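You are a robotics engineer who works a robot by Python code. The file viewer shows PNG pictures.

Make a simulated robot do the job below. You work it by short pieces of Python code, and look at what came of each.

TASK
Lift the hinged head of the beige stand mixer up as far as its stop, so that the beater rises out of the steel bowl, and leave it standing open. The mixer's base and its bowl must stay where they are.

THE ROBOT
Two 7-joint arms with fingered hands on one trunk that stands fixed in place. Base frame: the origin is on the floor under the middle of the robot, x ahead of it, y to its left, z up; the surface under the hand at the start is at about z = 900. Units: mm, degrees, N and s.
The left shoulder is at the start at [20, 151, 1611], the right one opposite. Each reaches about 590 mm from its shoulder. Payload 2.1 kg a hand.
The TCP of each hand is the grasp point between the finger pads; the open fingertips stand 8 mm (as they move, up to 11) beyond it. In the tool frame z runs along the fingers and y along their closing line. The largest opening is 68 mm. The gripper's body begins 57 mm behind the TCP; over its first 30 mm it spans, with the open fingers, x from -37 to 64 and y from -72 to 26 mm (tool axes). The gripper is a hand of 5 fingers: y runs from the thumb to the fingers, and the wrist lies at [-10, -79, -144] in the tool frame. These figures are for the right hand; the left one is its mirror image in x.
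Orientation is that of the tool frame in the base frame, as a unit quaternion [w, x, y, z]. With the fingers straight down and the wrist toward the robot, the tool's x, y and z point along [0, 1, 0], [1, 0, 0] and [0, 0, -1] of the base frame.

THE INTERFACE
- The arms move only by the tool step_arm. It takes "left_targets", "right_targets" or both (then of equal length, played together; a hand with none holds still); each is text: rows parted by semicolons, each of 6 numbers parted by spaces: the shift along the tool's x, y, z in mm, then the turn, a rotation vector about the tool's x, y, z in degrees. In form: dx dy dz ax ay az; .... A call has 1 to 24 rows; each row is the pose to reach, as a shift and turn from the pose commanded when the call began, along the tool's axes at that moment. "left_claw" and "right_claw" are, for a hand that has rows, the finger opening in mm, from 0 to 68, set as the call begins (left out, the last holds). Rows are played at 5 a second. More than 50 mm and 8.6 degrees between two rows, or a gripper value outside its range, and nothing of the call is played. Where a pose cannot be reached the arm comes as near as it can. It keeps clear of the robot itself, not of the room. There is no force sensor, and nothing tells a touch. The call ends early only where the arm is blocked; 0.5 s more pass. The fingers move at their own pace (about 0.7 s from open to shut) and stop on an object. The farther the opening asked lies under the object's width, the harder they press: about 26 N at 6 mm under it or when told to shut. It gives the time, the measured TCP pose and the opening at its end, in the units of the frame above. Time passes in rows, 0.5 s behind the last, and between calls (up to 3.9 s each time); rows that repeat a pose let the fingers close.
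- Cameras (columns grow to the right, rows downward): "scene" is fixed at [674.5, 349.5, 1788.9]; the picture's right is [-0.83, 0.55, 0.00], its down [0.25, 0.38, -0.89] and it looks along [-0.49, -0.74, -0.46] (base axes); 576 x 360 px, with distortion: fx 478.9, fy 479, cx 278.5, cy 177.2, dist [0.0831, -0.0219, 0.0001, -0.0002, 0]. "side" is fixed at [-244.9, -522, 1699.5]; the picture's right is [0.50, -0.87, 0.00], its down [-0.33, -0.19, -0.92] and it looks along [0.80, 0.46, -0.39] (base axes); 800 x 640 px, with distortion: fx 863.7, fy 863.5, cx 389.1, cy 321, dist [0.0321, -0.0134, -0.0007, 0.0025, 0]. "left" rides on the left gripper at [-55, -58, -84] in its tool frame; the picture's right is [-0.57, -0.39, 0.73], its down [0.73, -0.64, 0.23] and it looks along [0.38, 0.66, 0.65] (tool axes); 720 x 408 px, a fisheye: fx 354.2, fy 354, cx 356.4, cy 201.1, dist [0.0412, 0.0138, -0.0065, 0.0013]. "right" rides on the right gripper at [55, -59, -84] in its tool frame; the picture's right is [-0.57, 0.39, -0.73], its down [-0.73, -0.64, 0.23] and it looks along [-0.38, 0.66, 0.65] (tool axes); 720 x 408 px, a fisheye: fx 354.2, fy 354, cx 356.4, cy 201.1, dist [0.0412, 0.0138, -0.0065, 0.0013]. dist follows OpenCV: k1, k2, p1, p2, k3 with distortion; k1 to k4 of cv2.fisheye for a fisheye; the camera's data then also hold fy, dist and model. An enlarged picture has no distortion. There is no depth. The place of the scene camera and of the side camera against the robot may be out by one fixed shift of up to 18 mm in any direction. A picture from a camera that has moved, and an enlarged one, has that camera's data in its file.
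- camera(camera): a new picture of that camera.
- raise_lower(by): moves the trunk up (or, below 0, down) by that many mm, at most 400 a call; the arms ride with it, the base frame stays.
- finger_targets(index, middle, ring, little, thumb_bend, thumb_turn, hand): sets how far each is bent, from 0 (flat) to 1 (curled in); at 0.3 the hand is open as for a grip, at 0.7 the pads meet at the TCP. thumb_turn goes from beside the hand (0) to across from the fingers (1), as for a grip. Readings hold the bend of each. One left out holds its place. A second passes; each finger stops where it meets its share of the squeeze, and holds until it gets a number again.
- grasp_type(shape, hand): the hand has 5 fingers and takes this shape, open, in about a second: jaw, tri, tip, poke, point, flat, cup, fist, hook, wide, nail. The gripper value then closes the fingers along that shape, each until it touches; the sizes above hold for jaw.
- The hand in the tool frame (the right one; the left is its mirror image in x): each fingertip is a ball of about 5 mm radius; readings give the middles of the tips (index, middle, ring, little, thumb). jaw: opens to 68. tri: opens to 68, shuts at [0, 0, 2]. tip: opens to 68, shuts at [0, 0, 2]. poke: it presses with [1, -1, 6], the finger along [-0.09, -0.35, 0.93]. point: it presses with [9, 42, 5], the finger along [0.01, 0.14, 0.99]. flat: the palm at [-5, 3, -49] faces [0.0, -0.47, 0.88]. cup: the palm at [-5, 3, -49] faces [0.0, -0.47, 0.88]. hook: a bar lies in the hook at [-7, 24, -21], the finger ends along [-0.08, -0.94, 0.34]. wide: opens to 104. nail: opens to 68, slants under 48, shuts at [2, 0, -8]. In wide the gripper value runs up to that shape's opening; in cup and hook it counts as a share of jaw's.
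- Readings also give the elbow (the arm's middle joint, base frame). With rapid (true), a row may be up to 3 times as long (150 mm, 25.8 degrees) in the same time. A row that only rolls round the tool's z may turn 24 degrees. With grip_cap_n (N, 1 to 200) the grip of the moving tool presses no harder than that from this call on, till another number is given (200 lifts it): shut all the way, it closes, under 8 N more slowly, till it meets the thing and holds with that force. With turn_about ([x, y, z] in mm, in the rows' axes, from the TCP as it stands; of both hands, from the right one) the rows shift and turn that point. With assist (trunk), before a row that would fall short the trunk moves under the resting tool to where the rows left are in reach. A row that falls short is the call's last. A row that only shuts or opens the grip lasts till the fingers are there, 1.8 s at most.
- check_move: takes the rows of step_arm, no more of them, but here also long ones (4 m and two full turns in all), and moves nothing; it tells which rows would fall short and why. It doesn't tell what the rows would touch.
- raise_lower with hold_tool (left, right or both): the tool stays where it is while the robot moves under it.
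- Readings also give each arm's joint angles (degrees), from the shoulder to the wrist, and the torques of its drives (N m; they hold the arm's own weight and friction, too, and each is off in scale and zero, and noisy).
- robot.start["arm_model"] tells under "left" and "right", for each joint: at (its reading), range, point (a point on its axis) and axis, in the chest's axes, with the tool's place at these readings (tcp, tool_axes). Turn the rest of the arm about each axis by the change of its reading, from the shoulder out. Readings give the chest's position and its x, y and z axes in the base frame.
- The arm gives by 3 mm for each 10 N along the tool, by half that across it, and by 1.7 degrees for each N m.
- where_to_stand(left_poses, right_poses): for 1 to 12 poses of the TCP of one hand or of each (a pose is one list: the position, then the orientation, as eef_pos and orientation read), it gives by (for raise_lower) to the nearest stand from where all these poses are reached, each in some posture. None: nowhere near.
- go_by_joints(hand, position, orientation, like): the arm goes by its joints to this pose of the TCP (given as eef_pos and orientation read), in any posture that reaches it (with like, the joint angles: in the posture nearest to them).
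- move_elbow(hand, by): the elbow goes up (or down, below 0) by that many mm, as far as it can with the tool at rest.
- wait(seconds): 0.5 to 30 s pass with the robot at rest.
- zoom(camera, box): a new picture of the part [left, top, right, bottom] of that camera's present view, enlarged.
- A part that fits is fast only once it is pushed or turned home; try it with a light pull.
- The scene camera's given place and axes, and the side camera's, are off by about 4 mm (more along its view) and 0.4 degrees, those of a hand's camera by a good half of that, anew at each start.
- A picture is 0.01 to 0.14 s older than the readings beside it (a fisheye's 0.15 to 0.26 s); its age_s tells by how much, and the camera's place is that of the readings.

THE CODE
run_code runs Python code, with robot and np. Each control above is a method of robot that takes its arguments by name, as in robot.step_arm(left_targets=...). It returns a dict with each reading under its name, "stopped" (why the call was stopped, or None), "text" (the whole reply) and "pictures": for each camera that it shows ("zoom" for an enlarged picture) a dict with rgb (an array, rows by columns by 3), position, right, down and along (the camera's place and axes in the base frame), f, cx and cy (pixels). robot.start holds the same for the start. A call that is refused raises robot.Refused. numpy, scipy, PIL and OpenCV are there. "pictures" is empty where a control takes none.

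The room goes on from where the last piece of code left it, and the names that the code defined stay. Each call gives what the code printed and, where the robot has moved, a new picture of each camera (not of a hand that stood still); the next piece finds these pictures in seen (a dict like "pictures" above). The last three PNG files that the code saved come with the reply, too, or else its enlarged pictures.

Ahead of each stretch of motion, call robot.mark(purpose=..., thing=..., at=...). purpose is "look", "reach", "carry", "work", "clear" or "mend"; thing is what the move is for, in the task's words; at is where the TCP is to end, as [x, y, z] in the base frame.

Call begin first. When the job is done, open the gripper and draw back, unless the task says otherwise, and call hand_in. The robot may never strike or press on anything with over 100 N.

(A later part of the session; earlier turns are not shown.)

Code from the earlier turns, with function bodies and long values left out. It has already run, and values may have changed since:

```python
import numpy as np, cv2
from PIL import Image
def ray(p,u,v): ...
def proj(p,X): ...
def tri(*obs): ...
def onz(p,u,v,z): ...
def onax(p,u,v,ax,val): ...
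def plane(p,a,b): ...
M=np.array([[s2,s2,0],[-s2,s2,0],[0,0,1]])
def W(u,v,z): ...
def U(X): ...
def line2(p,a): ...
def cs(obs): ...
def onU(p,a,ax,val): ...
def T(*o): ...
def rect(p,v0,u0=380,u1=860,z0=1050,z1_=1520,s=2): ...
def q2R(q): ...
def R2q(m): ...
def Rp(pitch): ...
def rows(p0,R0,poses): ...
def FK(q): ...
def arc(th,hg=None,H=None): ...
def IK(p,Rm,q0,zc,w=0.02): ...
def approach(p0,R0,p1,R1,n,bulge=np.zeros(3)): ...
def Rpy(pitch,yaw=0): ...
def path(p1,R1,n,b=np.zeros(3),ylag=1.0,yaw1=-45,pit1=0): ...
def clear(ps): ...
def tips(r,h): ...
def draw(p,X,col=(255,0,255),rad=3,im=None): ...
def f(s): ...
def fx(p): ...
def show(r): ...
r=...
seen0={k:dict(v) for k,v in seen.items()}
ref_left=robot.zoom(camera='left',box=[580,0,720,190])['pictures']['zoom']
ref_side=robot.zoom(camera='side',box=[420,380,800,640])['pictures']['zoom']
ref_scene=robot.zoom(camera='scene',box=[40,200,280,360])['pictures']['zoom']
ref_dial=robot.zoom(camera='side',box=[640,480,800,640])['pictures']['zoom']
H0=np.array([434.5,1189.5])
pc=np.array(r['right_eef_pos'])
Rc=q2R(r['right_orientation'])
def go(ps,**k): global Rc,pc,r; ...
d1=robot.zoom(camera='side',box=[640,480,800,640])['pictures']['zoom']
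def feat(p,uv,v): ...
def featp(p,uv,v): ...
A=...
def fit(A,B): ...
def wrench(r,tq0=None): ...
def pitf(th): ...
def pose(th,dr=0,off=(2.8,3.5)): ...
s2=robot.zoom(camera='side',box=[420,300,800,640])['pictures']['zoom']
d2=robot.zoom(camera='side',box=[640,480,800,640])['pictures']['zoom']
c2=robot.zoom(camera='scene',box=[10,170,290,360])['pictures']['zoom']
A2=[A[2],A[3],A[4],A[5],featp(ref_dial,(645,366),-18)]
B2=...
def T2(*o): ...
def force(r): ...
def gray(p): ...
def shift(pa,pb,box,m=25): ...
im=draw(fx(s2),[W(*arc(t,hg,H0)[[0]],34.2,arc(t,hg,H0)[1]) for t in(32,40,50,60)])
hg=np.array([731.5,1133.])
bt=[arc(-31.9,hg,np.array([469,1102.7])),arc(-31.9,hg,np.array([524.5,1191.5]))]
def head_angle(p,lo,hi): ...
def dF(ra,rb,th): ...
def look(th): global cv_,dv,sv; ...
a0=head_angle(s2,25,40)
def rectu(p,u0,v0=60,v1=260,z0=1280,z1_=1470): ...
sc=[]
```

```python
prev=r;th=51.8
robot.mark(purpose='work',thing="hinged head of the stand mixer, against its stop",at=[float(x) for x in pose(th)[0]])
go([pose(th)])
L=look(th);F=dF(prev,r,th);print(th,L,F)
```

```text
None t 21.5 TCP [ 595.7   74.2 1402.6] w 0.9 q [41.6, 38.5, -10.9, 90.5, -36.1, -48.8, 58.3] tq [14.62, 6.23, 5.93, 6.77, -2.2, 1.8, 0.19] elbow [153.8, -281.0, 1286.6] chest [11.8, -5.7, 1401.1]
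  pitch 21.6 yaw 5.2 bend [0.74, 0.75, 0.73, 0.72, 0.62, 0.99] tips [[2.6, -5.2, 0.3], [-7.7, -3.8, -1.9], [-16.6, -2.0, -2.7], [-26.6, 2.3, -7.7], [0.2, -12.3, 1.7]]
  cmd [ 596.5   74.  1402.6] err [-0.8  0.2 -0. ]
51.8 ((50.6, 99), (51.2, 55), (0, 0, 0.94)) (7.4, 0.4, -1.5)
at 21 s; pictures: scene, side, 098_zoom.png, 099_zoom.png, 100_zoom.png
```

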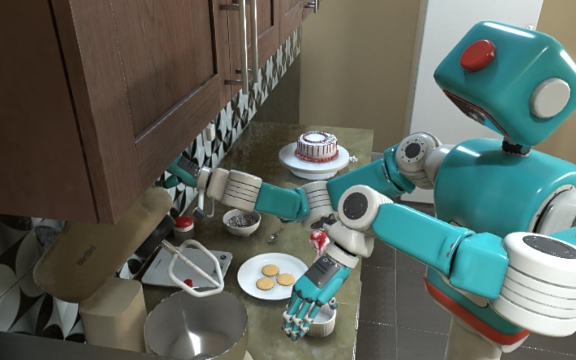

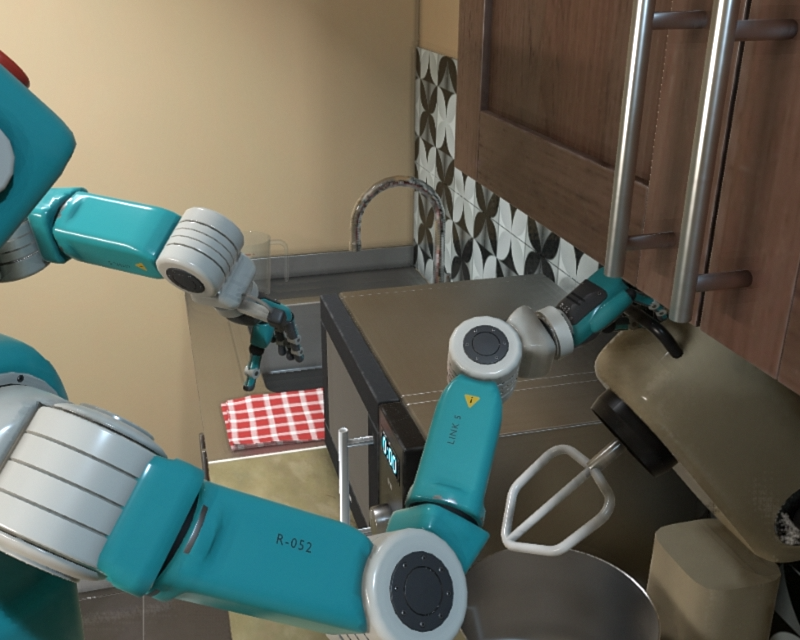

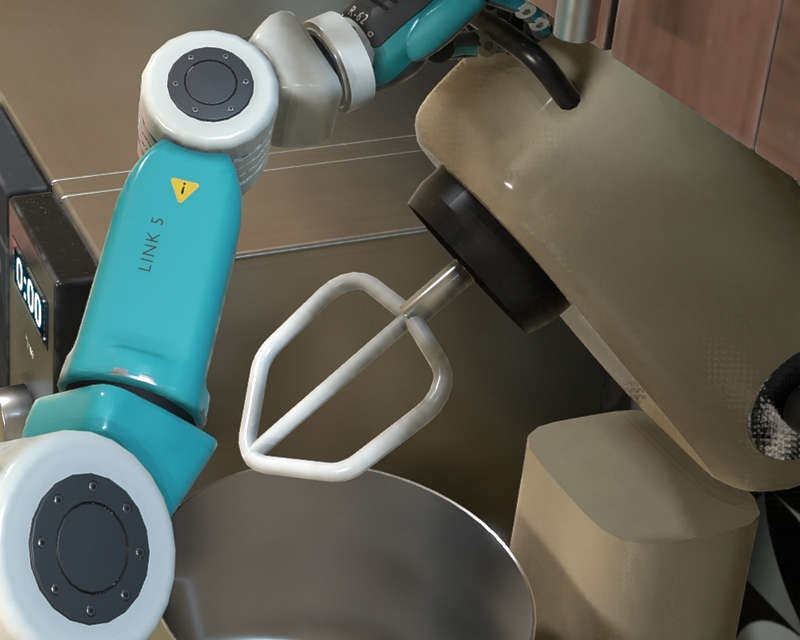

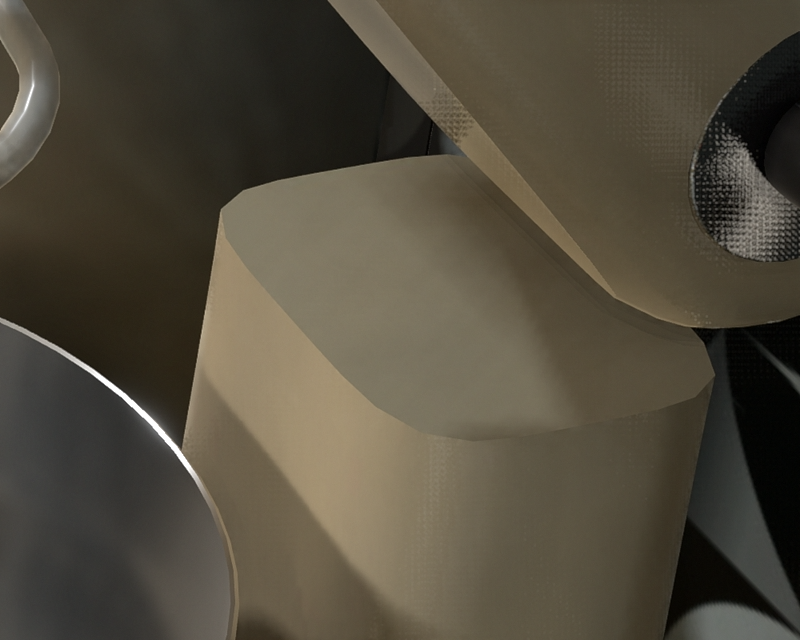

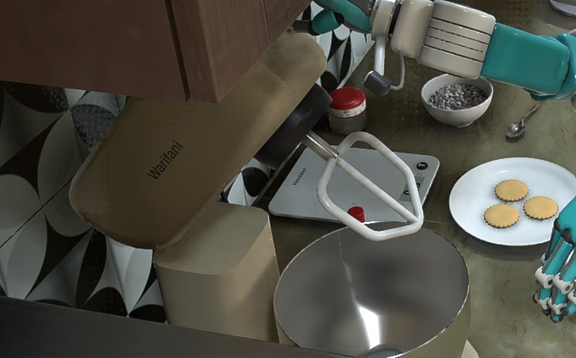

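```python
p_rel=pc+Rc@np.array([0,-5.5,-5])
p_a=p_rel+Rc@np.array([0,0,-10]);p_b=p_rel+Rc@np.array([0,0,-28])
ub=U(p_b)
out=[(p_a,Rc),(p_b,Rc)]+[(W(ub[0]-d,ub[1]-k,ub[2]+2),Rc) for d,k in((30,0),(65,2),(100,5),(125,8),(135,9))]
print([U(p) for p,_ in out])
chk=robot.check_move(right_targets=rows(pc,Rc,[(p_rel,Rc)]+out))['text'];print(chk[:160])
robot.mark(purpose='clear',thing="handle on the stand mixer's head",at=[float(x) for x in out[-1][0]])
go([(pc,Rc),(p_rel,Rc)],right_claw=28)
L=look(50);print(L)
if L[0][0]>49.8 and r['right_width']>24 and chk.startswith('every row'):
    go(out)
    L=look(50);print(L)
```

```text
[array([ 580.6,   72.6, 1403.1]), array([ 564. ,   71.2, 1409.9]), array([ 534. ,   71.2, 1411.9]), array([ 499. ,   69.2, 1411.9]), array([ 464. ,   66.2, 1411.9]), array([ 439. ,   63.2, 1411.9]), array([ 429. ,   62.2, 1411.9])]
every row is in reach
right fingertips at the last pose, as now bent (base frame): [[346.0, -255.0, 1407.0], [339.0, -262.0, 1409.0], [333.0, -270.0, 1411.0], [
None t 23.1 TCP [ 587.9   73.7 1400.9] w 28.4 q [40.7, 38.4, -10.7, 91.3, -35.9, -49.4, 58.2] tq [5.17, 1.8, 1.61, 1.45, -0.21, 0.27, 0.07] elbow [156.6, -284.4, 1283.6] chest [8.4, -1.9, 1401.5]
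  pitch 21.9 yaw 5.3 bend [0.54, 0.54, 0.54, 0.54, 0.52, 1.0] tips [[4.0, 19.2, 2.3], [-7.7, 18.2, 3.7], [-18.2, 19.4, -0.3], [-28.2, 20.4, -8.0], [0.1, -19.3, 1.9]]
  cmd [ 589.9   73.4 1399.4] err [-2.   0.3  1.5]
((50.5, 99), (51.2, 56), (0, 0, 0.94))
None t 25.4 TCP [ 427.6   62.4 1411.7] w 28.4 q [26.5, 36.1, -15.5, 141.4, -39.9, -86.9, 40.9] tq [3.4, 1.25, 1.4, 1.07, -0.22, 0.22, -0.01] elbow [123.4, -277.3, 1250.1] chest [7.3, -0.9, 1401.4]
  pitch 21.9 yaw 5.1 bend [0.54, 0.54, 0.54, 0.54, 0.52, 1.0] tips [[4.0, 19.2, 2.3], [-7.7, 18.2, 3.7], [-18.2, 19.4, -0.3], [-28.2, 20.4, -8.0], [0.1, -19.3, 1.9]]
  cmd [ 429.    62.2 1411.9] err [-1.4  0.2 -0.2]
((50.5, 94), (51.3, 46), (0, 0, 0.94))
at 25 s; pictures: scene, right, side, 108_zoom.png, 109_zoom.png, 110_zoom.png
```

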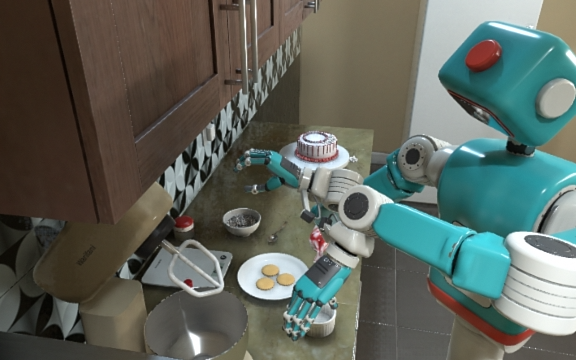

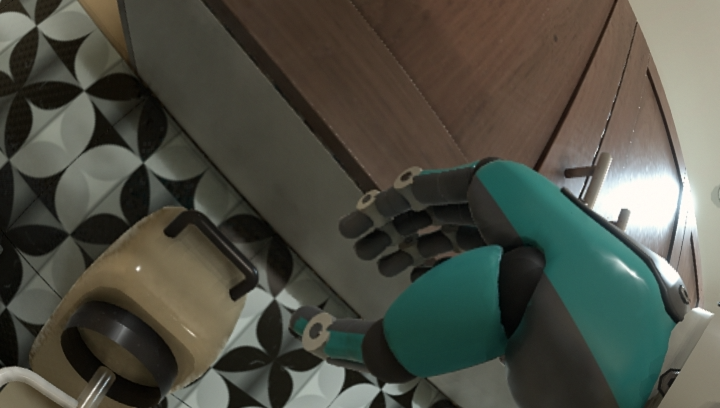

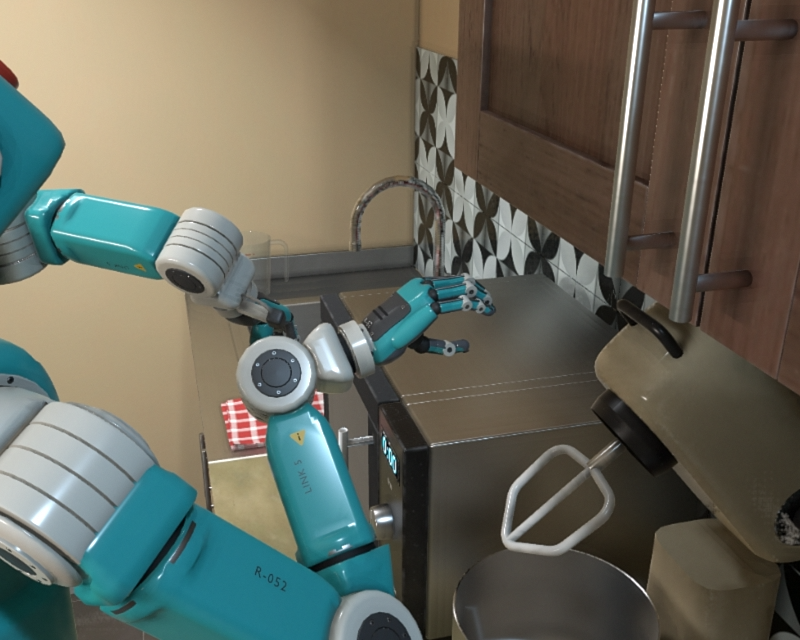

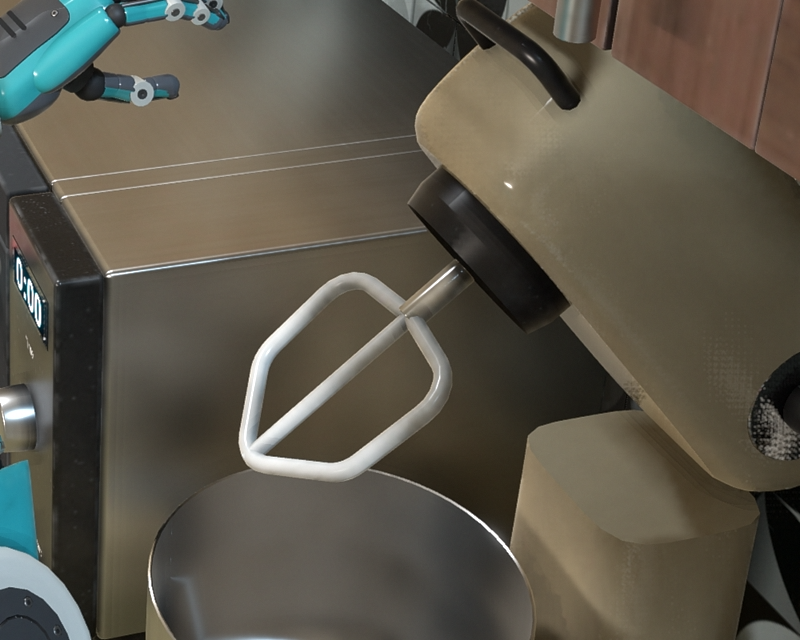

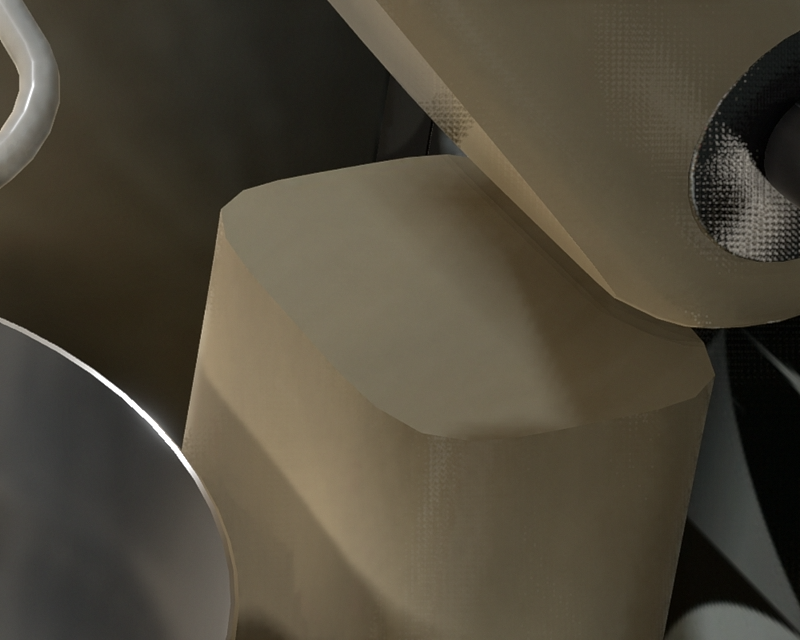

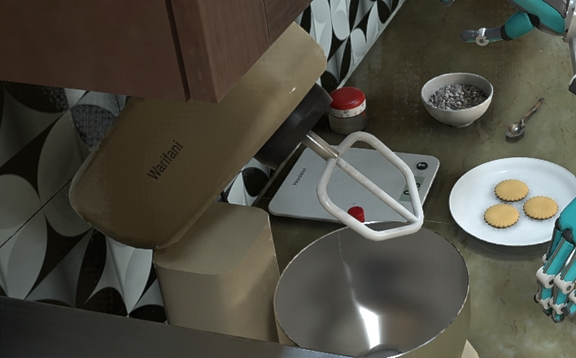

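```python
L=look(50);print('angle',L)
e_left=robot.zoom(camera='left',box=[580,0,720,190])['pictures']['zoom']
e_side=robot.zoom(camera='side',box=[420,380,800,640])['pictures']['zoom']
print('base in left cam',shift(ref_left,e_left,(110,420,660,660)),'column',shift(ref_dial,dv,(420,420,740,480)),'bowl rim',shift(ref_side,e_side,(55,500,110,610)))
print('beater tip',T2((sv,248,456),(cv_,418,222)))
Image.fromarray(np.hstack([ref_left['rgb'],e_left['rgb']])).save('a.png')
Image.fromarray(np.hstack([ref_side['rgb'],e_side['rgb']])).save('b.png')
```

```text
angle ((50.5, 94), (51.3, 46), (0, 0, 0.94))
base in left cam (-1, -1, 0.99) column (0, 0, 0.55) bowl rim (0, 0, 0.99)
beater tip (array([ 471.7,   68.4, 1186.9]), [0.8, 0.8])
at 25 s; pictures: a.png, b.png
```

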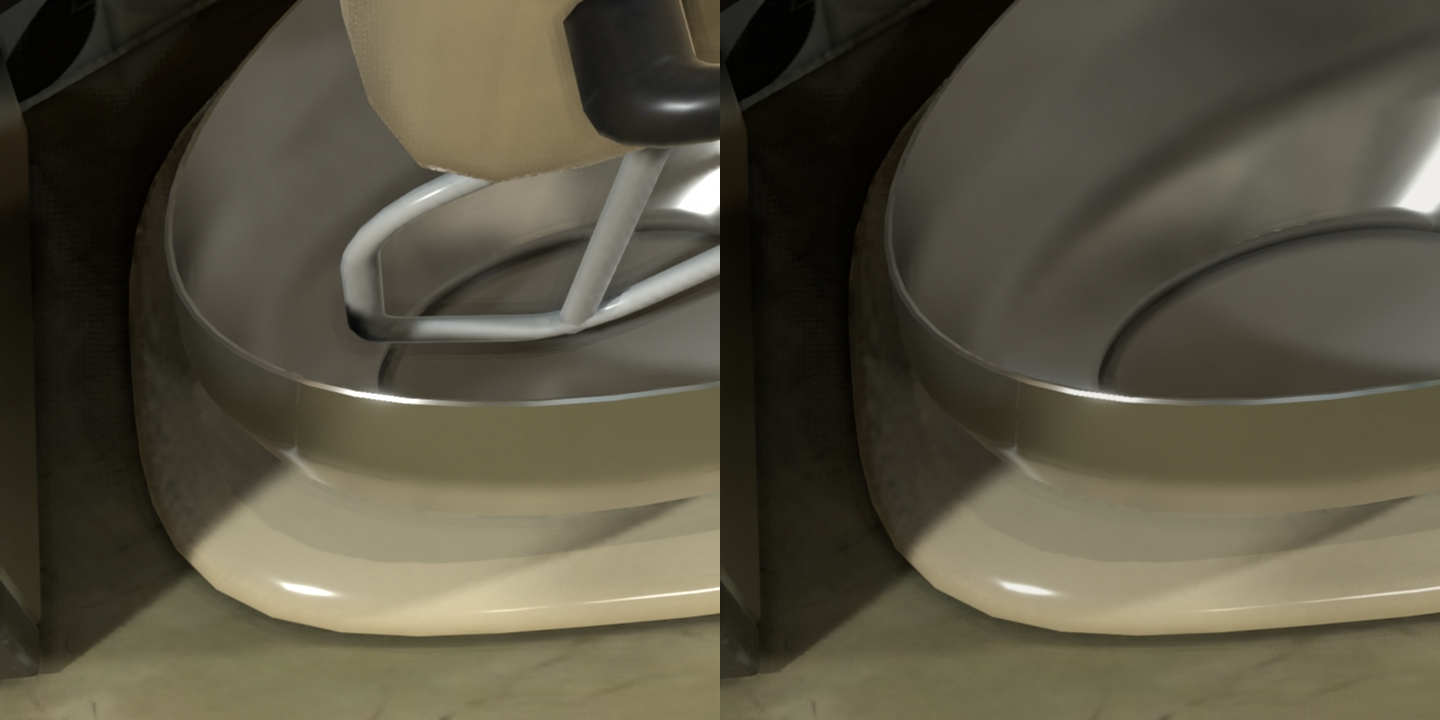

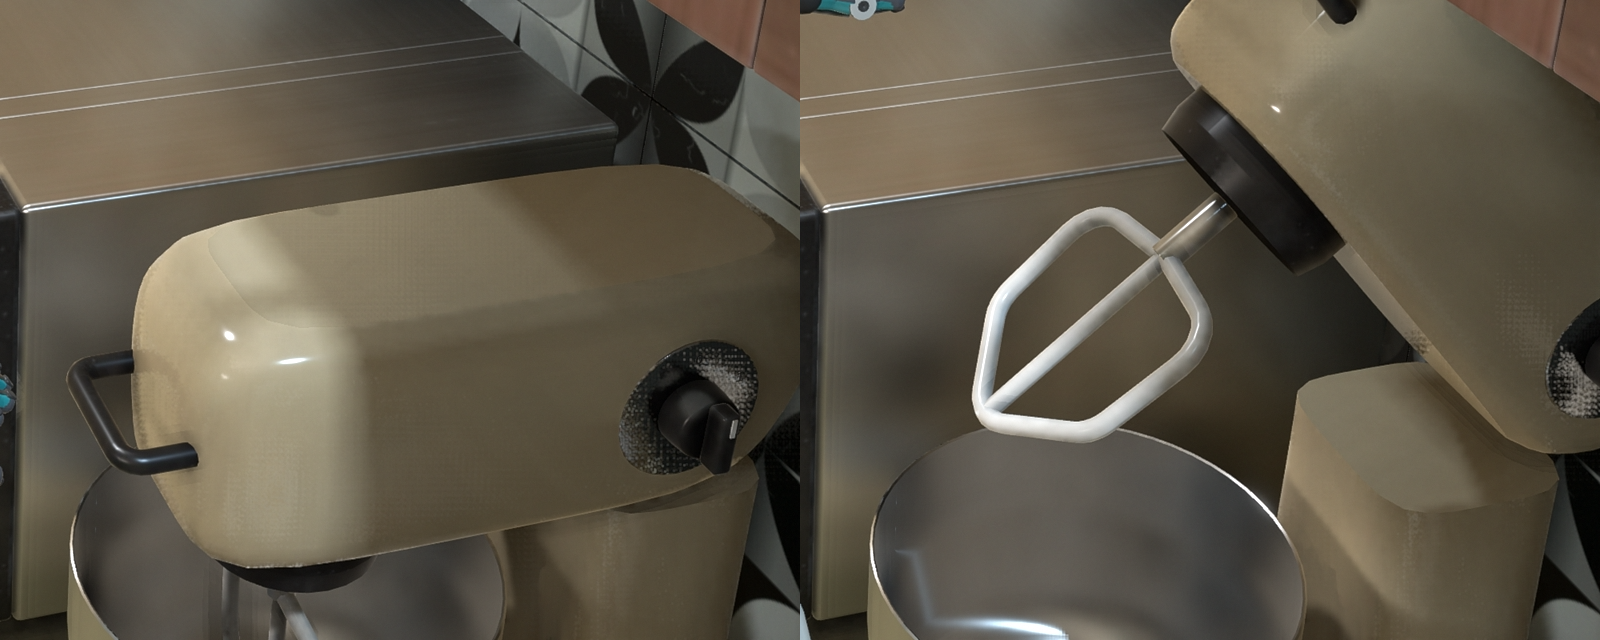

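Request:
hand_in()

```text
Handed in.
```

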